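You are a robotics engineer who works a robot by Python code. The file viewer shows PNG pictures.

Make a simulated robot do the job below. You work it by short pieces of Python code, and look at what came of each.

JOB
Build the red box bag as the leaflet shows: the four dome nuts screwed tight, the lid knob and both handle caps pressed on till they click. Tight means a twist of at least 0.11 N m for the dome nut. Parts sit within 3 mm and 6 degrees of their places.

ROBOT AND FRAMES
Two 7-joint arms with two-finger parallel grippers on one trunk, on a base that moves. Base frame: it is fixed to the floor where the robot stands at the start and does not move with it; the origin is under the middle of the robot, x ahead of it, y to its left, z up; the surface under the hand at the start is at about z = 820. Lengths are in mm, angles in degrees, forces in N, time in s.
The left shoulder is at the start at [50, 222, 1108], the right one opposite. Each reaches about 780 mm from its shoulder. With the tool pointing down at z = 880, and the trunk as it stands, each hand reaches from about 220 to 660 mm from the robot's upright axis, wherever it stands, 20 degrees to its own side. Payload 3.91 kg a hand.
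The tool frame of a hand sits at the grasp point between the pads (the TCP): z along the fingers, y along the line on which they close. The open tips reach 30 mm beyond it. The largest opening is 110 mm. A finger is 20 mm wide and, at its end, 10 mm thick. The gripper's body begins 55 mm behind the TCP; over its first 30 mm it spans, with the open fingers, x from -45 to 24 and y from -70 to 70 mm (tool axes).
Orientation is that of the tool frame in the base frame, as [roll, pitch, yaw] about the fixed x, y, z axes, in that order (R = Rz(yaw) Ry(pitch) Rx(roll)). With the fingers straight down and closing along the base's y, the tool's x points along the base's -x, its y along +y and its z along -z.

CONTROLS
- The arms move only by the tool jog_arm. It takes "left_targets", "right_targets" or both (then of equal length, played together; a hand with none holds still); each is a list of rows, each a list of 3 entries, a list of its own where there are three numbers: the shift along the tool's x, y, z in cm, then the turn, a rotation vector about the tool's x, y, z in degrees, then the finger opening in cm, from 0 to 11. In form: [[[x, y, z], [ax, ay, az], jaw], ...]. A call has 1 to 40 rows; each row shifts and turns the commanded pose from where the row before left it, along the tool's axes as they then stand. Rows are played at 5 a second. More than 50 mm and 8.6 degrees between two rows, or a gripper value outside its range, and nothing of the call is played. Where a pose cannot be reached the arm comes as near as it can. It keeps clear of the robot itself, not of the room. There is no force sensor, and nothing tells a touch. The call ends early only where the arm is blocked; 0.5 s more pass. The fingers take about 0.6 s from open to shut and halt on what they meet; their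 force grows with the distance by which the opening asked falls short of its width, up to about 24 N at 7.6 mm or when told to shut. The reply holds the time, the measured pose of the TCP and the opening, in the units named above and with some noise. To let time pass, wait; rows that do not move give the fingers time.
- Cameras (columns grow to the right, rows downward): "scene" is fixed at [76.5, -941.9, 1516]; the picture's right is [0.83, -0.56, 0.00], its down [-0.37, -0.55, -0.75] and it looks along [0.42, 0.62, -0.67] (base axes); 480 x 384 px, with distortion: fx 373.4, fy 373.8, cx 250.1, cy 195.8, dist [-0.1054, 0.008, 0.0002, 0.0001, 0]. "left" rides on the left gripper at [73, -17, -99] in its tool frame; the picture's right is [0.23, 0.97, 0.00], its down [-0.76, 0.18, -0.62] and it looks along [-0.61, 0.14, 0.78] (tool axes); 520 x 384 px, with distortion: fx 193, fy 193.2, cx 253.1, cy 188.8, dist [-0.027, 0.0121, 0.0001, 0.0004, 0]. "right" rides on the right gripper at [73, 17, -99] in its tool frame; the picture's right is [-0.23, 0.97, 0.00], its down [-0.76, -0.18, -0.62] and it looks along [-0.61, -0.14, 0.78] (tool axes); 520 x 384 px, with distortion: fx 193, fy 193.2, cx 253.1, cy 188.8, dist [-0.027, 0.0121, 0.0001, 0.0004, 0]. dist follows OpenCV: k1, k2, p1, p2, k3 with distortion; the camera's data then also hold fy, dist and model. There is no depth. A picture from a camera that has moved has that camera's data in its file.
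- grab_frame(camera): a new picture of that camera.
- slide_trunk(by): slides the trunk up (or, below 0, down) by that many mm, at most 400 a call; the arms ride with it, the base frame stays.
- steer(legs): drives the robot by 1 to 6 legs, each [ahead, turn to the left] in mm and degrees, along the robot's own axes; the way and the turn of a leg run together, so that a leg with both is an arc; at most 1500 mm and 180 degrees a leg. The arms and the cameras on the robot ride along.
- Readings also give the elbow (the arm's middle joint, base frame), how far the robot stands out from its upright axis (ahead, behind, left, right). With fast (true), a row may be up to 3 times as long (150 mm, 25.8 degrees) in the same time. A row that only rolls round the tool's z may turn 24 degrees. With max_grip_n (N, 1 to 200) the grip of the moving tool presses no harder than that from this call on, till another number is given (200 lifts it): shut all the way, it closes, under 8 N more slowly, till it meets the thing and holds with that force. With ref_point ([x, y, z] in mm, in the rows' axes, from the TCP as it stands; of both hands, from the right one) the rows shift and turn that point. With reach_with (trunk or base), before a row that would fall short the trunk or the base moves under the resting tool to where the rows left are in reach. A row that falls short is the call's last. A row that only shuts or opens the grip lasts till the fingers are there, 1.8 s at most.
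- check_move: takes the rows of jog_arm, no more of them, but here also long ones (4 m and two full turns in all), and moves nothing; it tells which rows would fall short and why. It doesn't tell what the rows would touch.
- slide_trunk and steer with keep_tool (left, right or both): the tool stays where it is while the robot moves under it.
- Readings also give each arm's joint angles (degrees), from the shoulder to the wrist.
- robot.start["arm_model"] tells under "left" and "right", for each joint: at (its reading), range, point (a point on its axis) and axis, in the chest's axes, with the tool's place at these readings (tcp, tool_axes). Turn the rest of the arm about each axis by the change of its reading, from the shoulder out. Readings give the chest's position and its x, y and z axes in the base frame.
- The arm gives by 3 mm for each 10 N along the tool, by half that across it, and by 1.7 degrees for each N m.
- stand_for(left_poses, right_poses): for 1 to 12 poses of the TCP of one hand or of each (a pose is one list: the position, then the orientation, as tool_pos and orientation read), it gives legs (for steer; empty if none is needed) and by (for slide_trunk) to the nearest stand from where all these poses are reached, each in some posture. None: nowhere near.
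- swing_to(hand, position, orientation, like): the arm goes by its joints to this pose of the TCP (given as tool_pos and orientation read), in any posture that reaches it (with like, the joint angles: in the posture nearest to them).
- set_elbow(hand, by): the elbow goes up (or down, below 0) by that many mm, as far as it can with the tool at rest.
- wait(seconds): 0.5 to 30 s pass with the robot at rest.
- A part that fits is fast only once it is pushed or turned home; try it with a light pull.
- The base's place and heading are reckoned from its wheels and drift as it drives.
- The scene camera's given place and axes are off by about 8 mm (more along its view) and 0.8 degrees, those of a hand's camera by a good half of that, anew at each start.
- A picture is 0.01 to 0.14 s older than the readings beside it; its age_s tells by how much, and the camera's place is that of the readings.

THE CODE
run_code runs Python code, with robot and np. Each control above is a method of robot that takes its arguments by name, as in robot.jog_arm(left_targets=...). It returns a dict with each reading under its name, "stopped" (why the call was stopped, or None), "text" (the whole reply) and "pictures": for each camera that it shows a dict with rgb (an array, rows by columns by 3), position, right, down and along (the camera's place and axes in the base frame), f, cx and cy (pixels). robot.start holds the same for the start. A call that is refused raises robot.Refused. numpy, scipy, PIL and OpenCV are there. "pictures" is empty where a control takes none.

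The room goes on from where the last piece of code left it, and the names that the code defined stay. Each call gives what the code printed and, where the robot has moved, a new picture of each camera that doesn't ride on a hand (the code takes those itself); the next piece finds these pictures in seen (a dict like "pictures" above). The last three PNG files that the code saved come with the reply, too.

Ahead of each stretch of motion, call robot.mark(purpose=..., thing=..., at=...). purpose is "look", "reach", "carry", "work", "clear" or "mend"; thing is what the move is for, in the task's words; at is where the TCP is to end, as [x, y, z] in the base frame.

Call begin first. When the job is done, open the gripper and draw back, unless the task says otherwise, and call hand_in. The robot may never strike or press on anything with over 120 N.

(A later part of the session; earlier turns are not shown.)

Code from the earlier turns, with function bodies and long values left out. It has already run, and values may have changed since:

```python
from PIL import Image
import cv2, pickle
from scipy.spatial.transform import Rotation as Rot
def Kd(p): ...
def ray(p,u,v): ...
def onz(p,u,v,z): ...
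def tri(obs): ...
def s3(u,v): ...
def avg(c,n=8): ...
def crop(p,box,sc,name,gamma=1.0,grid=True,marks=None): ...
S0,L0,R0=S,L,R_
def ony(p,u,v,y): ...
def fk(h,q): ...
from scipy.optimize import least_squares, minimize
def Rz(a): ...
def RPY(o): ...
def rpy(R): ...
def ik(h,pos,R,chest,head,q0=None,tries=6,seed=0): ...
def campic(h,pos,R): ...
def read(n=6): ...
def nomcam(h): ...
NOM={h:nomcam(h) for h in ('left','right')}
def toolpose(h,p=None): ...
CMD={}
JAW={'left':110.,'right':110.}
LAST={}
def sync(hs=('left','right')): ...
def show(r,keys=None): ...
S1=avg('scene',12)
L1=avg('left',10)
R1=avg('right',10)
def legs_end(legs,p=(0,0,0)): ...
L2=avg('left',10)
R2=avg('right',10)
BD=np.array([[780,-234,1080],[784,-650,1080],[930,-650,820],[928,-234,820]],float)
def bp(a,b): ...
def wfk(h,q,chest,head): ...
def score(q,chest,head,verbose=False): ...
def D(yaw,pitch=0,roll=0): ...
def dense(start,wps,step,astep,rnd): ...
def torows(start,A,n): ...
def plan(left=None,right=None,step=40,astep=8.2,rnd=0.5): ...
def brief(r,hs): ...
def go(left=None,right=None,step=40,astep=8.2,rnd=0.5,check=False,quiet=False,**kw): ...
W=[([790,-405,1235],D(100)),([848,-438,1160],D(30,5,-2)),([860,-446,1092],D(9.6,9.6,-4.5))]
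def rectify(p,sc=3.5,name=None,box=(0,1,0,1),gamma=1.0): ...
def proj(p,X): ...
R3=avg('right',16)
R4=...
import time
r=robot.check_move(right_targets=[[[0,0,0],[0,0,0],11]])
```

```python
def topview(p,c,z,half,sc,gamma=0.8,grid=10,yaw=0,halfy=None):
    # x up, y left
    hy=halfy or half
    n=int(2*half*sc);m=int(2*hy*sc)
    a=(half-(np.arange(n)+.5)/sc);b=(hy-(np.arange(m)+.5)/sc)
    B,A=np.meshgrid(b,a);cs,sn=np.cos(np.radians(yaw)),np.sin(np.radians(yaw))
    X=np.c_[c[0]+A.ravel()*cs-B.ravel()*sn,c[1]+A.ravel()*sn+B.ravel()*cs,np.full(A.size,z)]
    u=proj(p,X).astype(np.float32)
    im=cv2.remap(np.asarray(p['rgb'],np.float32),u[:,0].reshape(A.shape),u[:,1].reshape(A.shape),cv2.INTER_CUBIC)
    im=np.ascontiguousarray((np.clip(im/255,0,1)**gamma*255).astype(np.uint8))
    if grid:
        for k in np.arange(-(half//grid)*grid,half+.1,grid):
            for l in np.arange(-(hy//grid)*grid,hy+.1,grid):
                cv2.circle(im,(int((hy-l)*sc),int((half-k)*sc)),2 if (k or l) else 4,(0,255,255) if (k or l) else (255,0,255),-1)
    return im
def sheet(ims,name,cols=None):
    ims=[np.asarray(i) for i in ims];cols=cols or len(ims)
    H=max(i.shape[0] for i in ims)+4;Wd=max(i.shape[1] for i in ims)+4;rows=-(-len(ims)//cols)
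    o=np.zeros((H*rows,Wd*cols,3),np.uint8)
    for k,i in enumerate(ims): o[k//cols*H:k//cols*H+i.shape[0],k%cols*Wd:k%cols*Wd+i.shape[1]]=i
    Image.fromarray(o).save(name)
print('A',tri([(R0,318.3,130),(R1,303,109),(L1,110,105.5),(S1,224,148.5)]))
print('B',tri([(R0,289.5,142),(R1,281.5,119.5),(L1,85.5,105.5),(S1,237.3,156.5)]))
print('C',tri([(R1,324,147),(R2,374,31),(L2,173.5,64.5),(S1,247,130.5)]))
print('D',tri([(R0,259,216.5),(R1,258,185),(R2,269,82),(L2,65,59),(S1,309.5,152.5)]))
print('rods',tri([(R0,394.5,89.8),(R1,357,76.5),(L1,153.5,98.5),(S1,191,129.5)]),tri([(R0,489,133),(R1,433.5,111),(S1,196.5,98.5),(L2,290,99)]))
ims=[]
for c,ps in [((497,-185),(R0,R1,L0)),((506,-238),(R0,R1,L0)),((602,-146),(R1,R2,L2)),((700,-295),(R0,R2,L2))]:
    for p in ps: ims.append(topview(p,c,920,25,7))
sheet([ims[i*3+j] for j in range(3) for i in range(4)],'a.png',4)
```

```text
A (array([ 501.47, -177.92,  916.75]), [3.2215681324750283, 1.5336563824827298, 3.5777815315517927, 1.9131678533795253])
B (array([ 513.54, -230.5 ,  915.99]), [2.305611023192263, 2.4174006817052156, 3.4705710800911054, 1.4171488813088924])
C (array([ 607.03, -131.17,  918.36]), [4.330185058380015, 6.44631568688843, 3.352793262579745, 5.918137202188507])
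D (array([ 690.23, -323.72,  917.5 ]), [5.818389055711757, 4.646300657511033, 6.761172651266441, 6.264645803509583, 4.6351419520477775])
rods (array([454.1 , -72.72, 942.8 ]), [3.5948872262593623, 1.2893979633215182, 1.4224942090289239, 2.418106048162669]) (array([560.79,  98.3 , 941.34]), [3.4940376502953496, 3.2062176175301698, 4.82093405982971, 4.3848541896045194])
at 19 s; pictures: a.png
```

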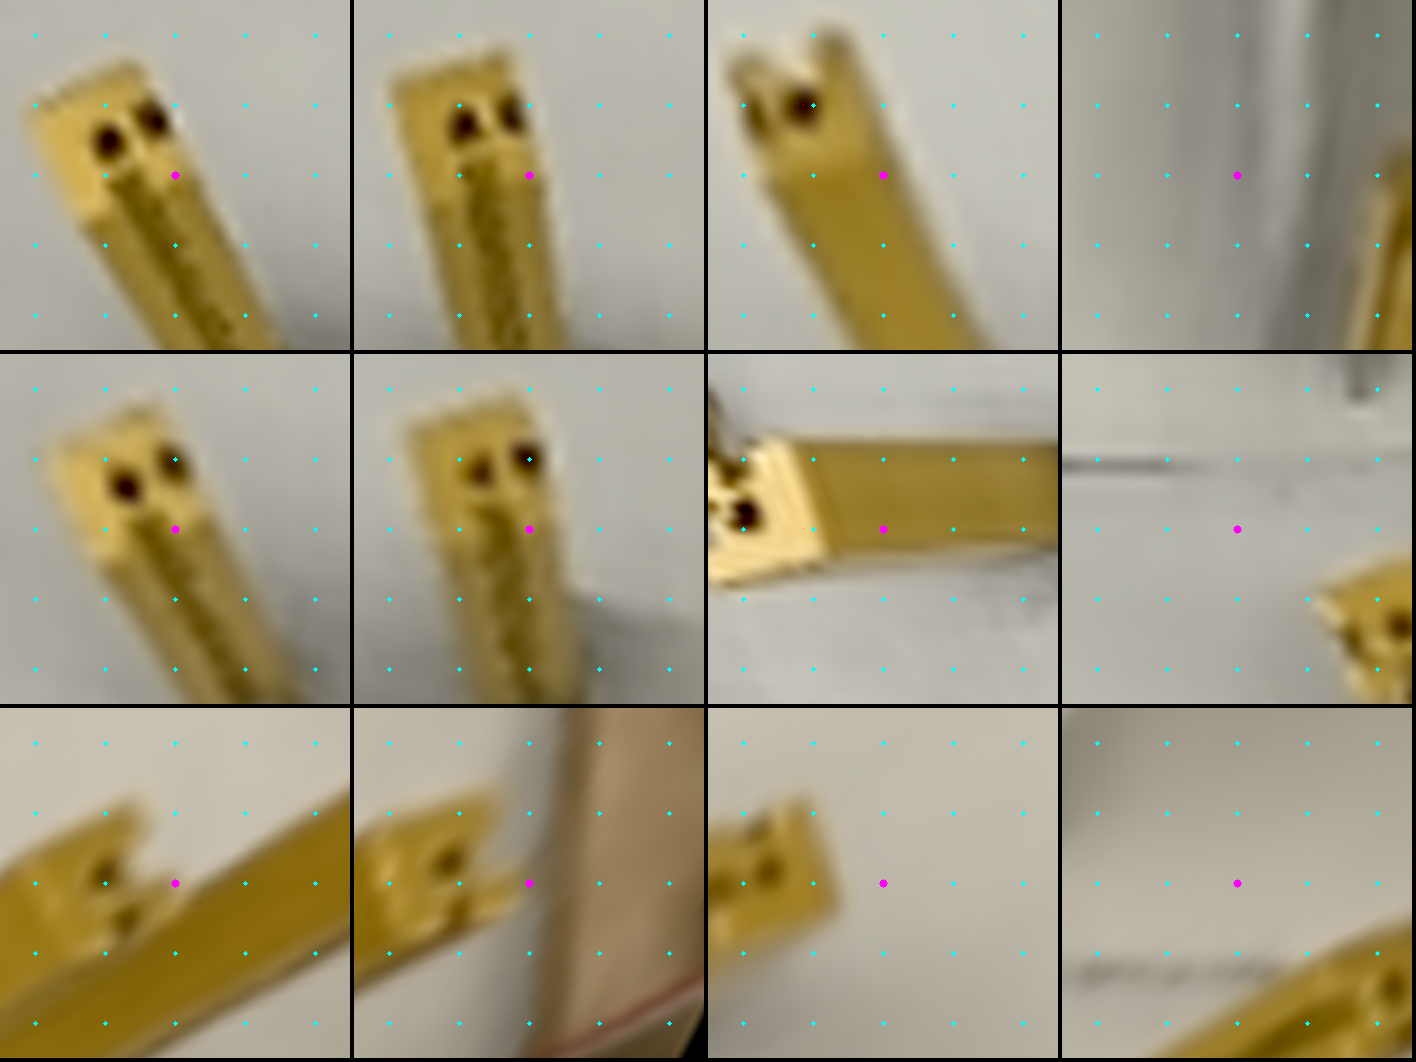

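```python
print('nb plate',onz(L2,363,119,820),onz(L2,325,160,820),onz(L2,380,138,820),onz(L1,300,160,820),onz(L0,*s3(1025,525),820),onz(L0,*s3(1345,622),820),onz(L0,*s3(885,660),820))
print(onz(S1,163,104,820),onz(S1,208,93,820))
for z in (1080,): print('nb top',onz(L2,412,187,z),onz(L2,519,247,z))
crop(L2,(300,100,520,290),6,'a.png',0.8)
crop(L1,(240,60,520,290),5,'b.png',0.8)
```

```text
nb plate [528.26 339.29 820.  ] [677.92 327.68 820.  ] [547.45 426.14 820.  ] [580.39 311.92 820.  ] [532.42 381.46 820.  ] [564.42 749.79 820.  ] [718.68 325.22 820.  ]
[530.57 341.53 820.  ] [721.88 322.46 820.  ]
nb top [ 565.69  341.05 1080.  ] [ 578.17  730.23 1080.  ]
at 19 s; pictures: a.png, b.png
```

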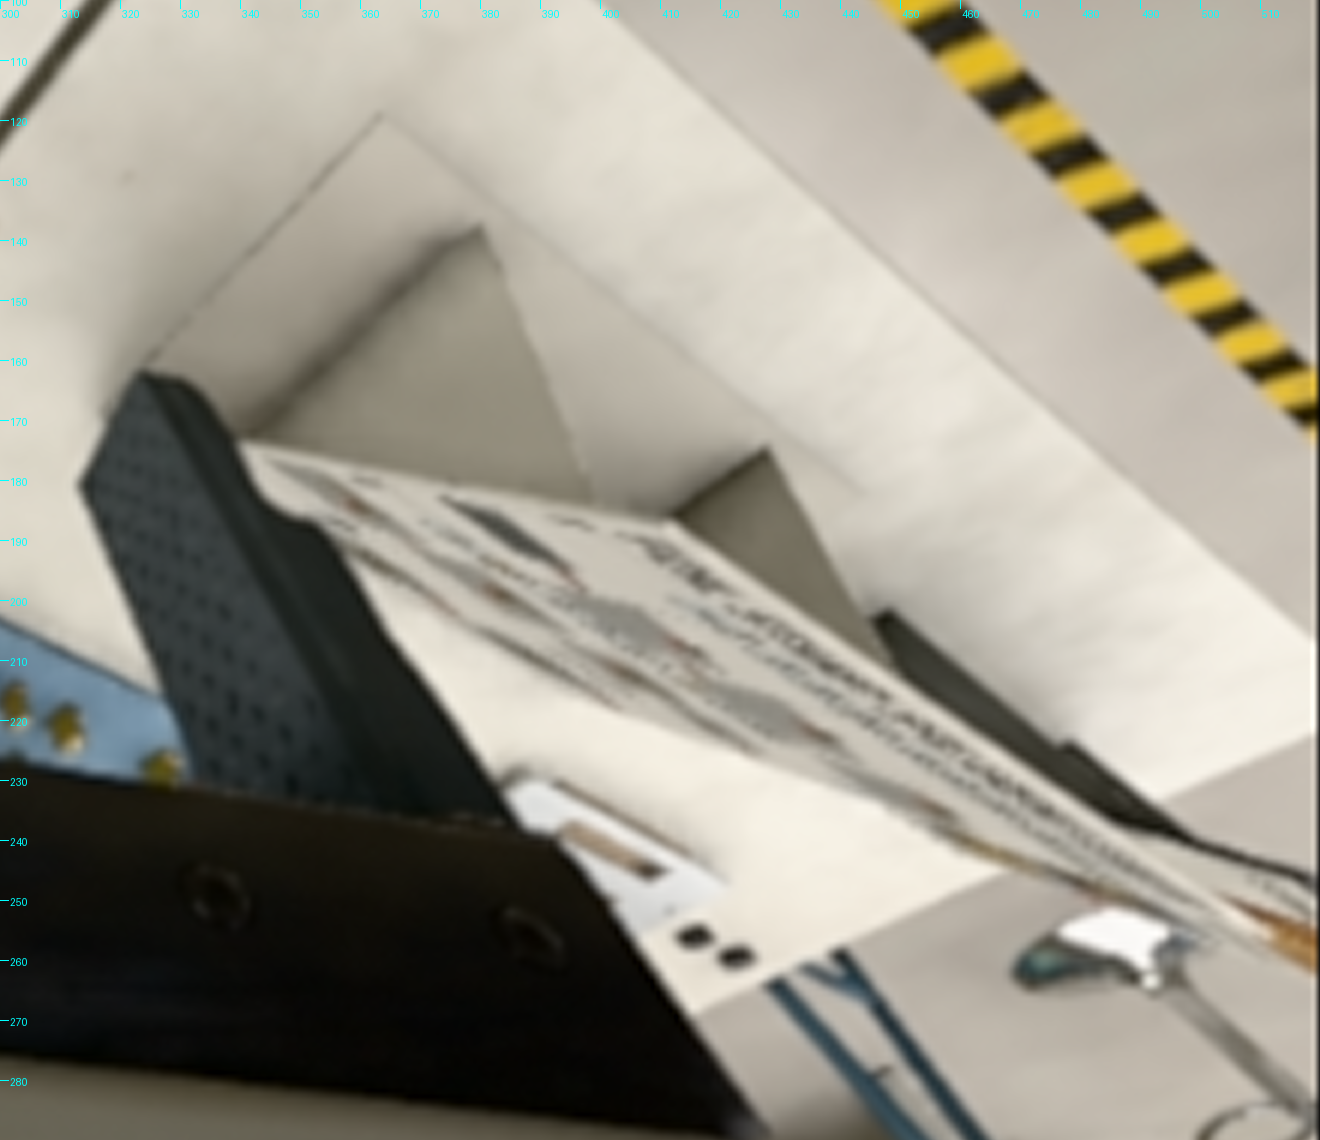

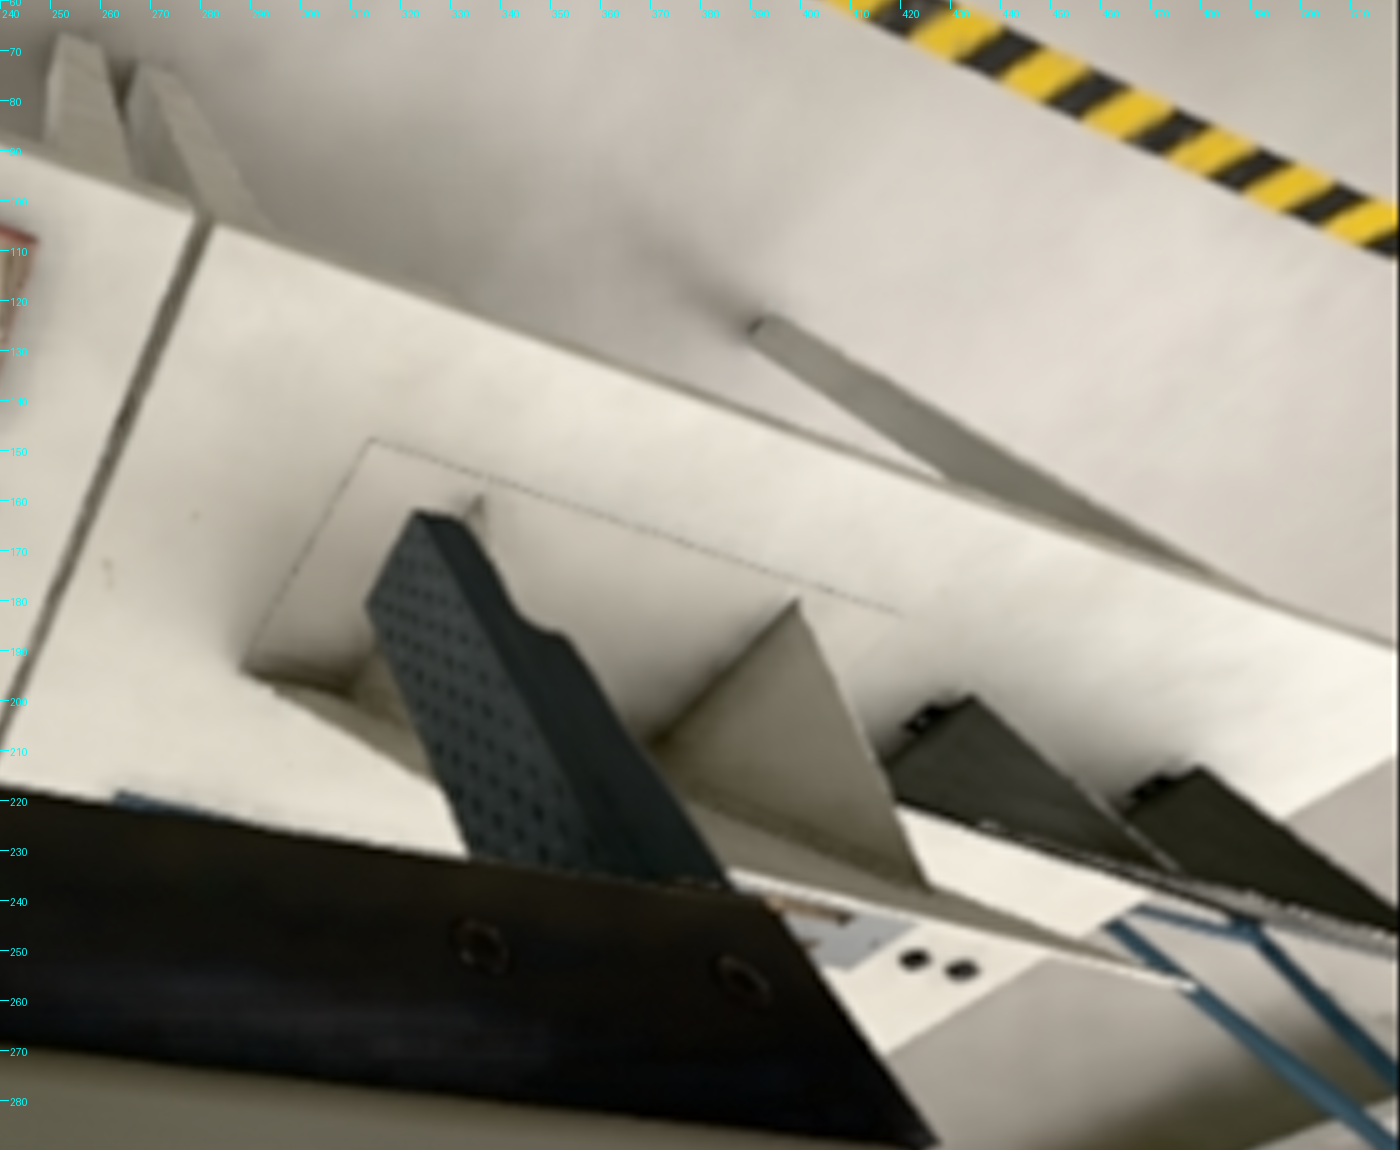

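```python
CH=np.array([215.5,-174.2,1231.2]);HD=12.65
tips=np.array([[455,-73,942],[545,-83,942],[473,110,942],[561,98,942],[473,110,830],[545,-83,1040],[561,98,1040]])
for pos,yaw,pt in [([430,255,1010],105,30),([440,260,1000],105,25),([440,260,990],100,35),([430,250,1000],120,30),([450,260,980],100,40),([440,250,1020],110,20)]:
    R=D(yaw,pt);p=campic('left',pos,R)
    e,q=ik('left',pos,R,CH,HD,LAST['left_joint angles'],tries=1)
    print(pos,yaw,pt,'cam',p['position'].round(),'e',round(e,1),q.round(),'elbow',wfk('left',q,CH,HD)[2][3].round(),proj(p,tips).round().astype(int).tolist())
```

```text
[430, 255, 1010] 105 30 cam [ 384.  359. 1059.] e 169.5 [ 124.   79. -147.  144. -123.   62. -172.] elbow [ 218.  351. 1256.] [[203, 205], [238, 214], [241, 181], [285, 197], [250, 122], [231, 255], [282, 257]]
[440, 260, 1000] 105 25 cam [ 396.  360. 1059.] e 160.6 [ 122.   76. -147.  141. -125.   62. -172.] elbow [ 232.  350. 1261.] [[194, 221], [230, 230], [231, 195], [277, 212], [241, 137], [224, 274], [274, 275]]
[440, 260, 990] 100 35 cam [ 403.  372. 1029.] e 0.0 [ -36.  140.  -28.  106. -164.  -50. -150.] elbow [ 313.  280. 1399.] [[211, 203], [247, 211], [243, 184], [290, 198], [253, 120], [241, 251], [285, 260]]
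[430, 250, 1000] 120 30 cam [ 359.  339. 1049.] e 0.0 [ -23.  138.  -34.  119. -164.  -34. -135.] elbow [ 266.  277. 1423.] [[162, 199], [200, 211], [216, 180], [256, 200], [229, 118], [190, 254], [249, 260]]
[450, 260, 980] 100 40 cam [ 412.  375. 1009.] e 0.0 [ -41.  136.  -24.  101. -164.  -55. -150.] elbow [ 314.  295. 1376.] [[209, 194], [244, 201], [237, 180], [286, 193], [249, 112], [238, 242], [279, 255]]
[440, 250, 1020] 110 20 cam [ 389.  340. 1088.] e 140.6 [ 129.   75. -147.  143. -115.   69. -172.] elbow [ 230.  348. 1274.] [[182, 221], [218, 233], [226, 189], [269, 209], [235, 135], [210, 277], [267, 270]]
at 19 s; pictures: none, as the robot has not moved
```

```python
for pos,yaw,pt in [([440,260,990],100,35),([440,260,1000],100,28),([440,250,1000],95,30),([450,250,980],90,30),([430,240,1000],105,30)]:
    R=D(yaw,pt);p=campic('left',pos,R)
    e,q=ik('left',pos,R,CH,HD,[100,60,-90,100,-80,100,100],tries=1)
    print(pos,yaw,pt,'cam',p['position'].round(),'e',round(e,1),q.round(),'elbow',wfk('left',q,CH,HD)[2][3].round(),proj(p,tips).round().astype(int).tolist())
WL=[([550,90,1235],D(280)),([500,170,1190],D(5,5)),([455,235,1080],D(70,22)),([440,255,995],D(100,32))]
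go(left=WL,check=True)
```

```text
[440, 260, 990] 100 35 cam [ 403.  372. 1029.] e 0.0 [  89.   95. -106.  106.  -58.   72.   88.] elbow [ 145.  343. 1226.] [[211, 203], [247, 211], [243, 184], [290, 198], [253, 120], [241, 251], [285, 260]]
[440, 260, 1000] 100 28 cam [ 404.  366. 1053.] e 0.0 [  91.   95. -103.  111.  -66.   74.   96.] elbow [ 142.  343. 1227.] [[209, 216], [244, 224], [241, 191], [288, 206], [250, 132], [239, 267], [286, 269]]
[440, 250, 1000] 95 30 cam [ 413.  361. 1049.] e 0.0 [  90.   94. -103.  110.  -64.   75.   92.] elbow [ 150.  344. 1227.] [[223, 212], [259, 220], [253, 187], [303, 201], [260, 125], [254, 263], [301, 266]]
[450, 250, 980] 90 30 cam [ 433.  363. 1029.] e 0.0 [  86.   89. -103.  106.  -64.   74.   86.] elbow [ 173.  349. 1225.] [[229, 222], [267, 229], [253, 199], [308, 212], [261, 134], [263, 273], [307, 282]]
[430, 240, 1000] 105 30 cam [ 384.  344. 1049.] e 0.0 [  92.   99. -105.  116.  -66.   70.  102.] elbow [ 123.  337. 1225.] [[203, 208], [239, 217], [244, 183], [290, 200], [254, 121], [233, 260], [287, 264]]
35 rows; every row is in reach
at 19 s; pictures: scene
```

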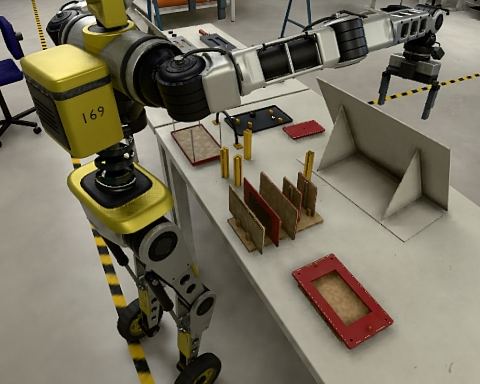

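```python
VIEWS={}
def snap(name,h,n=10):
    p=avg(h,n);p['h']=h;p['cmd']=(CMD[h][0].copy(),CMD[h][1].copy());p['jaw']=JAW[h];p['meas']=toolpose(h,p);p['read']=(np.array(LAST[h+'_tool_pos']),RPY(LAST[h+'_orientation']));p['w']=LAST[h+'_gripper_width']
    VIEWS[name]=p;return p
snap('r4','right',4)
robot.mark(purpose='reach',thing='corner post',at=[607,-131,905])
r=go(left=WL[:2],right=[([846,-432,1178],D(14,4,-2)),([700,-300,1170],D(20))])
snap('r5','right');snap('l5','left')
if not r['stopped']:
    go(left=[([455,235,1085],D(70,25)),([440,268,992],D(100,40))],right=[([630,-170,1110],D(20)),([607,-131,1010],D(20))])
    snap('r6','right');snap('l6','left')
    crop(VIEWS['r5'],(0,0,520,260),3,'a.png',.8);crop(VIEWS['r6'],(0,0,520,260),3,'b.png',.8);crop(VIEWS['l6'],(0,0,520,260),3,'c.png',.8)
```

```text
left at [ 501.33  168.94 1191.32] rpy [179.97   5.33   5.03] err [ 1.33 -1.06  1.32] aerr [-0.06, 0.33, 0.03] w 109.8 q [132.6, 61.5, -111.6, 113.0, -62.0, 101.6, 42.4]
right at [ 700.92 -301.   1170.4 ] rpy [179.96  -0.07  19.99] err [ 0.92 -1.    0.4 ] aerr [-0.01, -0.07, -0.01] w 110.1 q [127.9, 45.9, -117.1, 98.1, -64.7, 88.4, 38.3]
t 24.0 chest [216.4, -174.2, 1232.2] stopped: None
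left at [441.72 269.1  991.93] rpy [-179.76   40.05  100.35] err [ 1.72  1.1  -0.07] aerr [-0.08, 0.17, 0.2] w 109.8 q [113.0, 94.7, -129.5, 100.7, -53.4, 74.9, 83.4]
right at [ 607.65 -131.47 1011.62] rpy [-179.98    0.01   20.  ] err [ 0.65 -0.47  1.62] aerr [0.01, 0.02, -0.0] w 110.1 q [111.5, 17.5, -120.8, 106.1, -74.9, 62.4, 72.0]
t 27.1 chest [216.5, -173.9, 1233.3] stopped: None
at 27 s; pictures: scene, a.png, b.png, c.png
```

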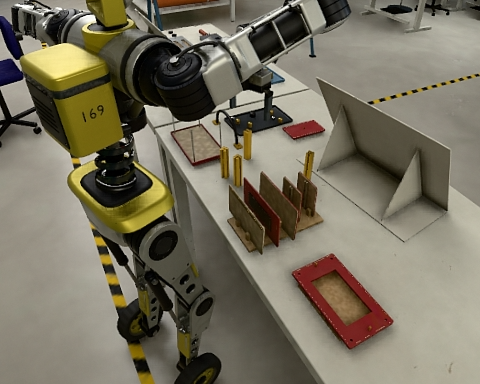

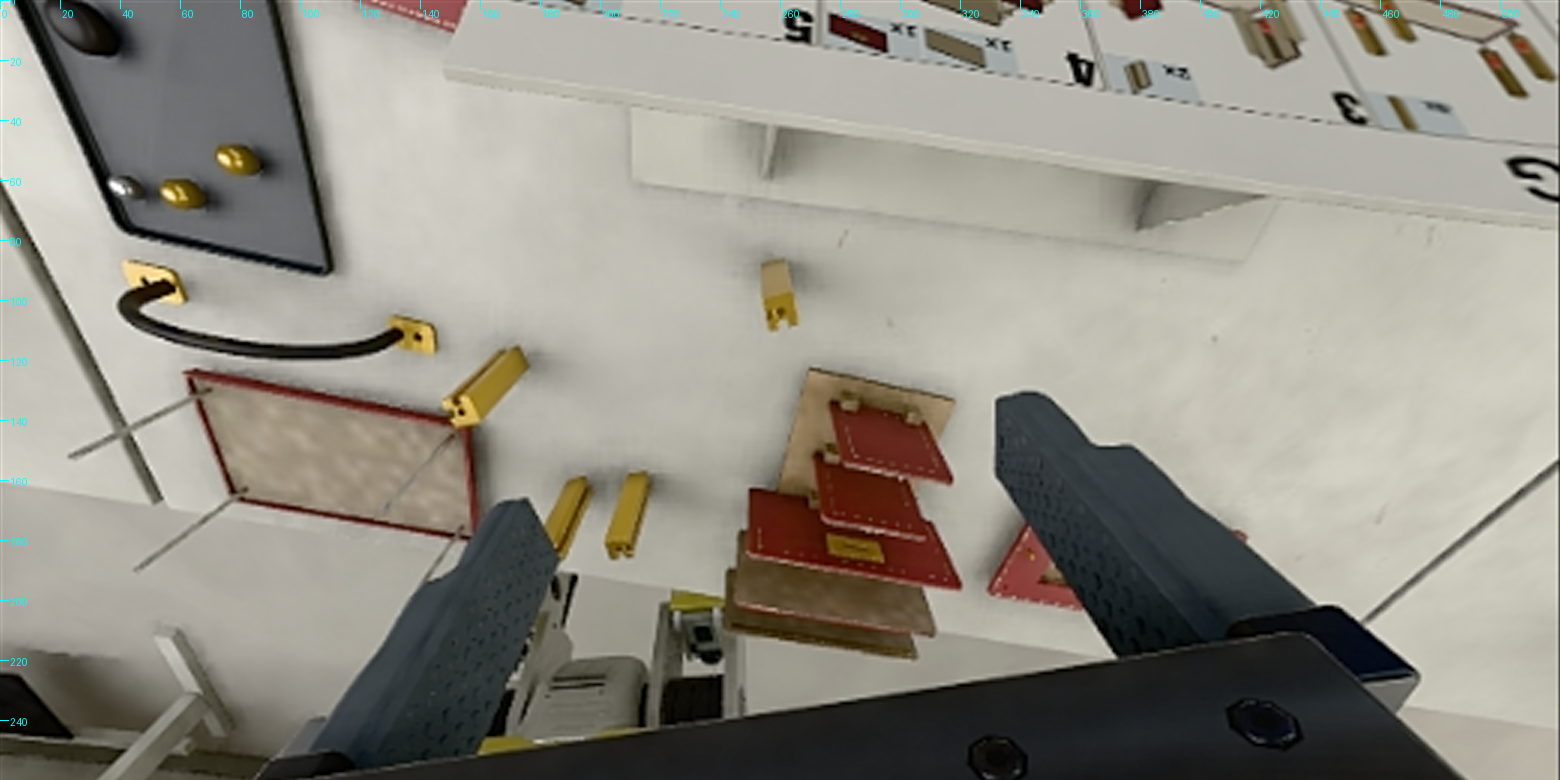

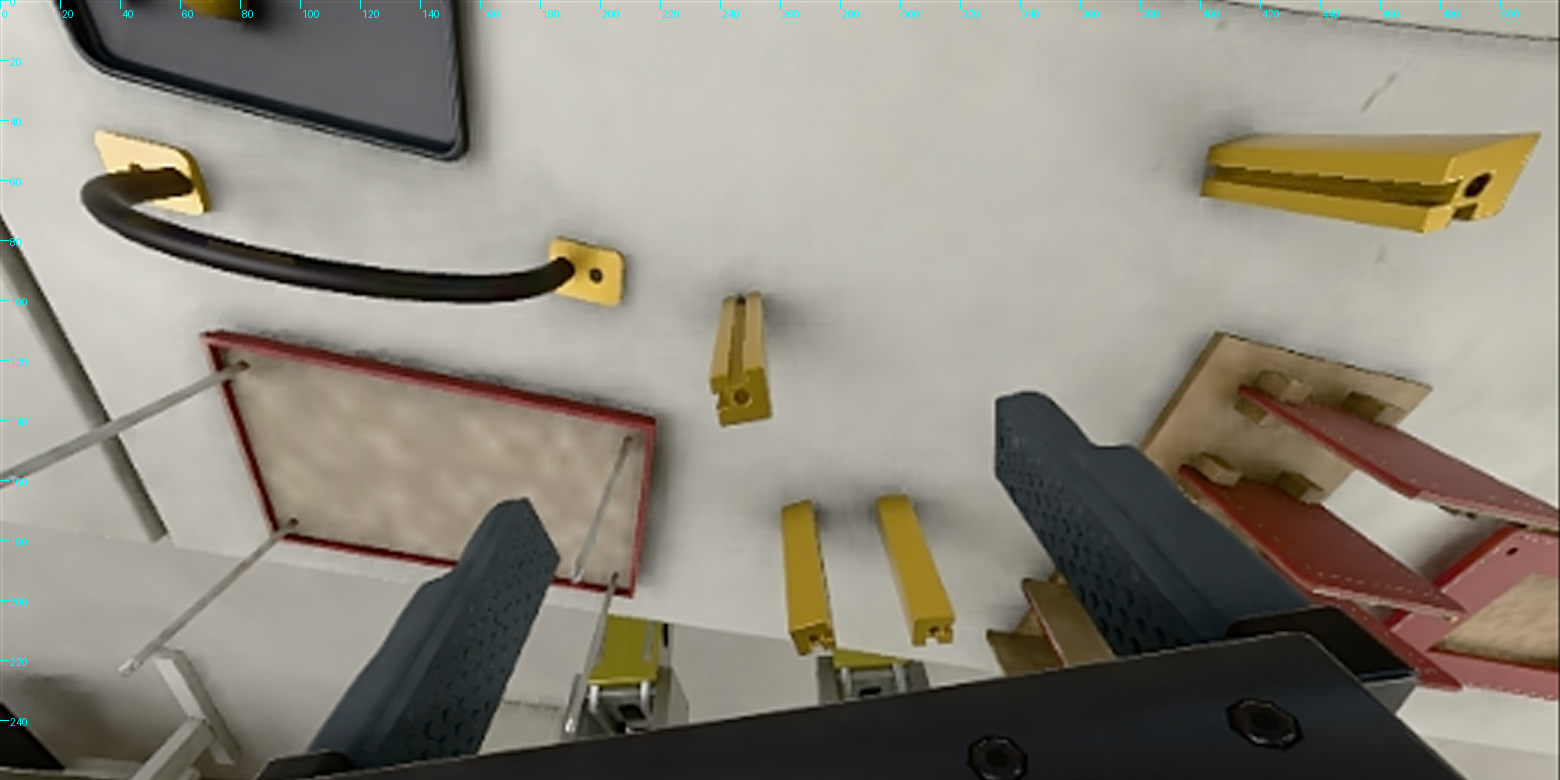

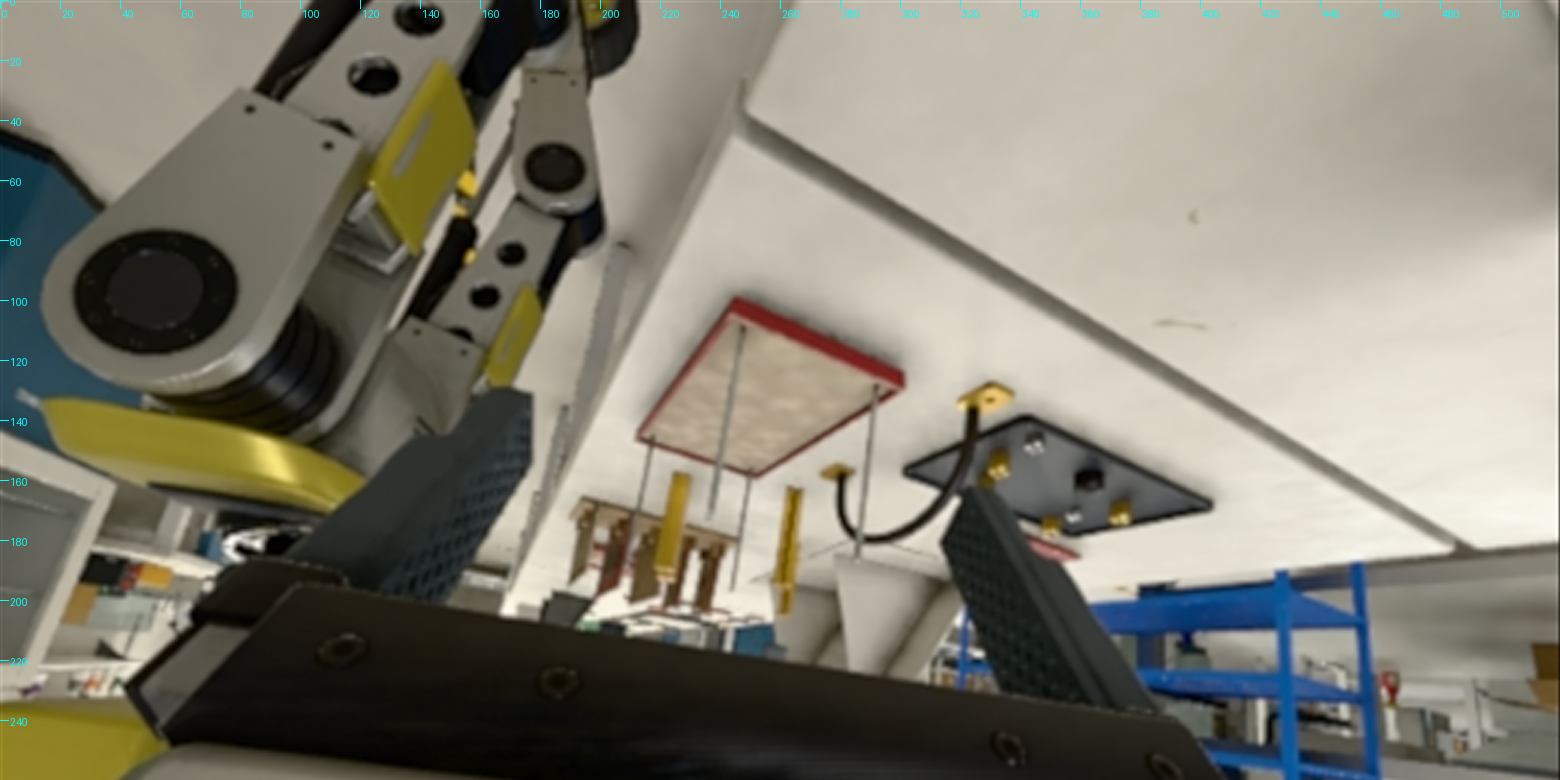

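```python
for n,p,h in [('R0',R0,'right'),('R1',R1,'right'),('R2',R2,'right'),('L0',L0,'left'),('L1',L1,'left'),('L2',L2,'left')]:
    p['h']=h;p['meas']=toolpose(h,p);p['cmd']=p['meas'];p['jaw']=110;VIEWS[n]=p
OBS={'R0':dict(fNR=s3(1085,235),fNL=s3(1388,190),fFL=s3(1320,343),fFR=s3(1058,373),tNR=s3(1185,270),tFL=s3(1470,400),tFR=s3(1137,440),A=(318.3,130),B=(289.5,142),D=(259,216.5)),
'R1':dict(fNR=(336.8,68.8),fNL=(415.8,58),fFL=(402.8,99.3),fFR=(333.3,108),tNR=(357.5,76.5),tNL=(455.3,62.3),tFL=(433.8,111.3),tFR=(349.5,121.3),A=(302.8,109.5),B=(281.5,119.8),C=(324,147.3),D=(257.8,185)),
'R2':dict(C=(374.3,31),D=(269,81.7),hR=(380.3,38)),
'r5':dict(C=(153.7,137),D=(260,103.7),B=(207,183.7),hR=(138.7,112),fFL=(70.3,130),fNL=(81.7,163.3),fNR=(154,176),tFL=(23.7,152.3),tNL=(45.7,190),tFR=(128.7,170.3)),
'r6':dict(C=(247,132.3),D=(492.3,61.7),A=(270.7,212.7),B=(310.7,209.7),hR=(198.7,91.3),fFL=(82,122),fNL=(98,174),fFR=(209.7,146.7),fNR=(205,192.3),tNL=(41.7,222.7),tFR=(192.3,193.3),tNR=(189.7,242.7)),
'l6':dict(fNL=(247.7,109),fFL=(291.7,128.3),fNR=(217.3,146),fFR=(250.3,156.7),tNL=(237,172.7),tFL=(286,185.7),tFR=(244.7,196.7),hL=(330.3,133)),
'L1':dict(fNR=(171.4,87.2),fFR=(168.6,122.4),fFL=(233,142),fNL=(242.2,110.4),tNR=(153.6,98.6),tNL=(240.6,125.6),hL=(233.8,162),A=(109.8,105),B=(85.4,105.6)),
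'L2':dict(C=(173.7,64.3),D=(64.7,59),hR=(213.3,78.7),hL=(273.7,116.7),fFR=(216,41.3),fNL=(308.3,50.7),fFL=(284,89.3),tNL=(321.3,53.3),tFL=(290.7,99.3),tFR=(211,42.7))}
PRE={'R0','R1','L0','L1'}
def RV(v): return Rot.from_rotvec(np.radians(v)).as_matrix()
def camfrom(h,pos,R,ext):
    t=NOM[h][0]+ext[:3];A=R@RV(ext[3:])@NOM[h][1]
    return dict(position=pos+R@t,right=A[:,0],down=A[:,1],along=A[:,2],f=193.,fy=193.2,cx=253.1,cy=188.8,dist=R0['dist'])
names=sorted({k for o in OBS.values() for k in o})
X0={k:tri([(VIEWS[v],*o[k]) for v,o in OBS.items() if k in o])[0] for k in names}
vn=list(OBS)
def unpack(x):
    ext={'right':x[:6],'left':x[6:12]};dr=x[12:15];dv=x[15:15+6*len(vn)].reshape(-1,6);X=dict(zip(names,x[15+6*len(vn):].reshape(-1,3)))
    cams={}
    for v,d in zip(vn,dv):
        pos,R=VIEWS[v]['meas'];pos=pos+d[:3];R=RV(d[3:])@R
        if v in PRE: pos=Rz(dr[2])@(pos-[500,0,0])+[500+dr[0],dr[1],0];R=Rz(dr[2])@R
        cams[v]=camfrom(VIEWS[v]['h'],pos,R,ext[VIEWS[v]['h']])
    return ext,dr,dv,X,cams
def res(x):
    ext,dr,dv,X,cams=unpack(x);r=[]
    for v,o in OBS.items(): r.append(((proj(cams[v],[X[k] for k in o])-np.array(list(o.values())))/.35).ravel())
    r+=[(dv/[.8,.8,.8,.1,.1,.1]).ravel(),x[:12]/np.tile([3,3,3,.4,.4,.4],2),dr/[10,10,1]]
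    return np.concatenate(r)
x0=np.r_[np.zeros(15+6*len(vn)),np.array([X0[k] for k in names]).ravel()]
s=least_squares(res,x0,loss='soft_l1')
ext,dr,dv,X,cams=unpack(s.x);cov=np.linalg.inv(s.jac.T@s.jac)
print(ext,dr,np.sqrt(np.diag(cov))[:15]);print(dv)
for k in names: print(k,X[k])
for v,o in OBS.items(): print(v,np.abs(proj(cams[v],[X[k] for k in o])-np.array(list(o.values()))).max(1))
```

```text
{'right': array([-4.69, -1.58,  3.34, -0.42,  0.41, -0.26]), 'left': array([-4.35,  1.21, -7.75, -0.21,  0.44, -0.02])} [-2.97  5.48  0.03] [1.17 0.84 3.64 0.08 0.15 0.17 1.93 1.83 4.03 0.18 0.21 0.18 1.19 1.35 0.17]
[[ 0.39 -0.25  0.12 -0.   -0.02 -0.  ]
 [-0.66  0.72  0.45  0.06  0.05  0.01]
 [ 0.06 -0.27 -0.07 -0.01 -0.01 -0.01]
 [-0.17  0.48 -0.15 -0.01  0.02 -0.02]
 [-0.2  -0.45 -0.55  0.03 -0.02  0.03]
 [ 0.23  0.06 -0.12  0.01 -0.05  0.01]
 [ 0.14 -0.28 -0.19 -0.02  0.02  0.  ]
 [ 0.1   0.15  0.56 -0.02  0.01  0.02]]
A [ 497.17 -170.61  923.29]
B [ 508.51 -222.42  923.13]
C [ 604.1  -127.    924.12]
D [ 686.2  -316.39  923.2 ]
fFL [557.39 103.62 837.87]
fFR [540.66 -75.5  838.64]
fNL [467.9  112.84 837.37]
fNR [450.41 -66.21 838.65]
hL [630.7  118.08 828.98]
hR [614.33 -59.98 828.84]
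tFL [557.51 104.29 946.22]
tFR [539.53 -75.12 947.11]
tNL [468.35 112.61 946.83]
tNR [450.81 -66.05 946.85]
R0 [0.21 0.14 0.89 0.74 0.47 0.41 0.32 0.18 0.14 0.23]
R1 [1.09 0.1  0.41 0.15 0.14 0.22 0.2  0.21 0.42 0.69 0.69 0.67]
R2 [0.22 0.06 0.21]
r5 [0.34 0.32 0.77 0.28 0.87 0.14 0.08 0.54 0.32 0.67]
r6 [0.06 0.11 0.29 0.25 0.13 0.7  0.09 0.13 0.15 0.35 0.38 0.16]
l6 [0.1  0.36 0.26 0.16 0.12 0.1  0.98 0.14]
L1 [0.42 0.58 0.86 0.28 0.71 0.73 0.1  1.16 0.3 ]
L2 [0.19 0.31 0.08 0.14 0.76 0.21 0.98 0.67 0.25 3.08]
at 27 s; pictures: none, as the robot has not moved
```

```python
def toolcam(h,e): return camfrom(h,np.zeros(3),np.eye(3),e)
FT=np.array([[10,-55,30],[-10,-55,30],[10,55,30],[-10,55,30],[10,-65,30],[10,65,30]],float)
ims=[]
for h,p in (('right',VIEWS['r6']),('left',L1)):
    u=proj(toolcam(h,ext[h]),FT);print(h,u.tolist())
    for c in (u[:2].mean(0),u[2:4].mean(0)):
        c=np.round(c).astype(int);ims.append(crop(p,(c[0]-25,c[1]-25,c[0]+25,c[1]+25),13,None,.55,marks=u))
sheet(ims,'a.png',2)
```

```text
right [[177.66111355961948, 161.7758375198249], [188.91482534439865, 182.82679273877093], [328.9644654725506, 129.36311460289943], [328.66661306413675, 155.31433643099047], [165.52624730071273, 164.43199268284923], [344.2995204778972, 126.14335664570908]]
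left [[179.9972107594553, 123.71675447890645], [179.91022293704532, 148.6278374296876], [322.0239152652738, 154.6746411088106], [311.7762476512401, 175.01260662896487], [165.59214316929842, 120.6394762621875], [333.4300791523592, 157.2165341659058]]
at 27 s; pictures: a.png
```

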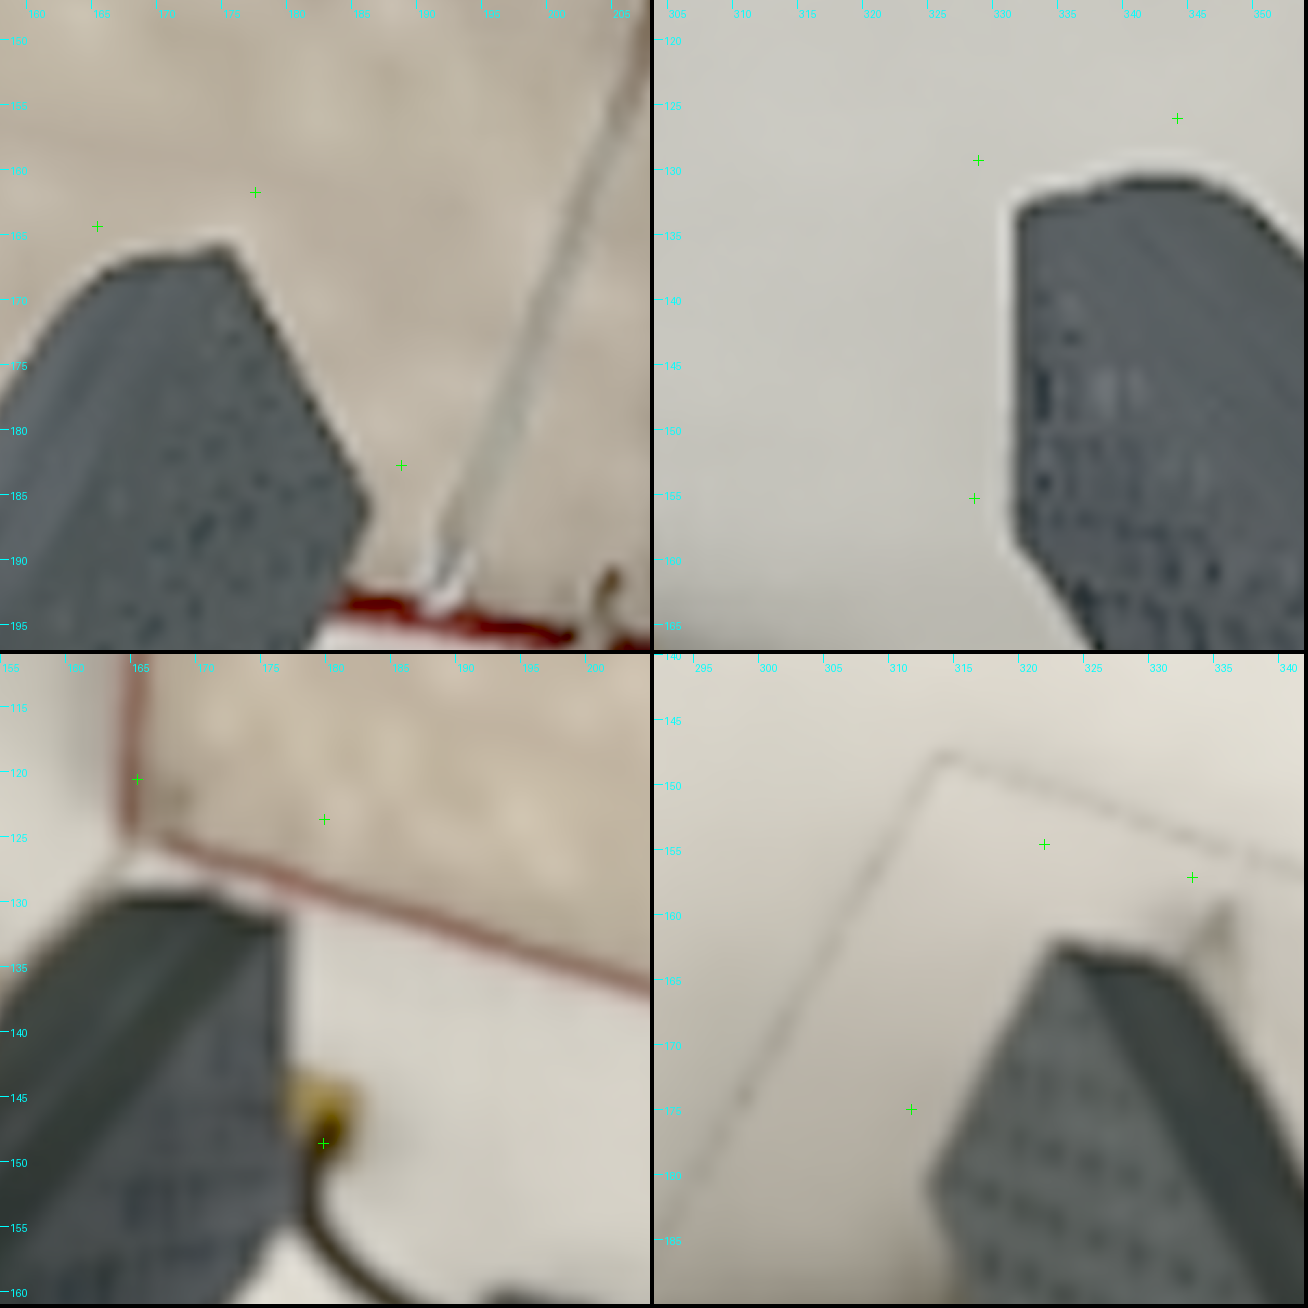

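```python
FO={'right':np.array([(175.8,165.5),(186.8,186.2),(331.8,132.6),(331.6,158.4)]),'left':np.array([(177.3,131.2),(177.2,155),(322.7,161.8),(312.9,181)])}
def res2(x):
    r=[res(x[:-1])];w=x[-1]
    for h,e in (('right',x[:6]),('left',x[6:12])):
        r.append(((proj(toolcam(h,e),[[w,-55,30],[-w,-55,30],[w,55,30],[-w,55,30]])-FO[h])/(.25 if h=='right' else .4)).ravel())
    return np.concatenate(r)
s2=least_squares(res2,np.r_[s.x,10],loss='soft_l1')
ext,dr,dv,X,cams=unpack(s2.x[:-1]);cov=np.linalg.inv(s2.jac.T@s2.jac)
print(ext,dr,s2.x[-1],np.sqrt(np.diag(cov))[:15],s2.fun[-16:]);print(dv)
for k in names: print(k,X[k])
EXT=dict(ext)
```

```text
{'right': array([-5.05, -1.88,  8.78, -0.42,  0.45, -0.34]), 'left': array([-1.43,  1.23, -1.08, -0.2 ,  0.23, -0.02])} [-2.41  5.16  0.01] 9.614382828629116 [0.31 0.27 0.27 0.07 0.11 0.09 0.44 0.41 0.43 0.12 0.14 0.12 1.11 1.02 0.16] [-0.6   0.3   0.54 -0.05  0.69  0.36 -0.85 -0.62 -0.05 -0.74  0.62 -0.28  0.3   0.06 -0.63  0.74]
[[ 0.16 -0.13  0.03 -0.   -0.01  0.  ]
 [-0.9   0.82  0.34  0.06  0.05  0.02]
 [-0.03 -0.2  -0.08 -0.01 -0.   -0.01]
 [-0.23  0.38 -0.18 -0.02  0.03 -0.03]
 [-0.28 -0.81 -0.49  0.02 -0.01  0.03]
 [ 0.01  0.3  -0.04  0.04 -0.06  0.01]
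 [ 0.5  -0.49 -0.16 -0.04 -0.    0.03]
 [ 0.66  0.11  0.72 -0.03 -0.02  0.06]]
A [ 497.17 -171.    918.15]
B [ 508.45 -222.75  917.97]
C [ 603.73 -127.27  918.8 ]
D [ 686.01 -316.44  917.93]
fFL [556.95 102.82 832.96]
fFR [540.49 -76.02 833.83]
fNL [467.64 111.99 832.4 ]
fNR [450.38 -66.8  833.72]
hL [629.93 117.2  824.32]
hR [613.93 -60.3  823.68]
tFL [556.99 103.59 940.87]
tFR [539.34 -75.63 942.  ]
tNL [468.01 111.94 941.42]
tNR [450.73 -66.6  941.58]
at 27 s; pictures: none, as the robot has not moved
```

```python
def cal(p,pose=None):
    q=dict(p);pos,R=pose if pose is not None else p['cmd'];q.update(camfrom(p['h'],pos,R,EXT[p['h']]));return q
for v in ('r4','r5','r6','l5','l6'):
    p=VIEWS[v];print(v,'meas-cmd',p['meas'][0]-p['cmd'][0],'read-cmd',p['read'][0]-p['cmd'][0], (p['meas'][0]+dv[vn.index(v)][:3]-p['cmd'][0]) if v in vn else '')
def bac(v):
    q=dict(VIEWS[v]);q.update(cams[v]);return q
p=bac('r6')
sheet([topview(p,X['C'][:2],918.3,18,18,grid=5,yaw=20),topview(p,X['D'][:2],918.3,18,18,grid=5,yaw=20),topview(p,X['A'][:2],918.3,18,18,grid=5,yaw=25),topview(p,X['B'][:2],918.3,18,18,grid=5,yaw=13)],'a.png',2)
crop(p,(225,90,270,150),18,'b.png',.8)
```

```text
r4 meas-cmd [ 1.58 -2.04 -1.27] read-cmd [-0.2 -3.3  0.4] 
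r5 meas-cmd [ 0.92 -1.    0.4 ] read-cmd [ 0.1 -3.1 -0.6] [ 0.69 -0.62  0.22]
r6 meas-cmd [ 0.65 -0.47  1.62] read-cmd [-1.1 -2.5  0.4] [ 0.37 -1.28  1.13]
l5 meas-cmd [ 1.33 -1.06  1.32] read-cmd [ 0.9 -0.5  1.6] 
l6 meas-cmd [ 1.72  1.1  -0.07] read-cmd [ 1.6  0.4 -0.1] [ 1.74  1.4  -0.11]
at 27 s; pictures: a.png, b.png
```

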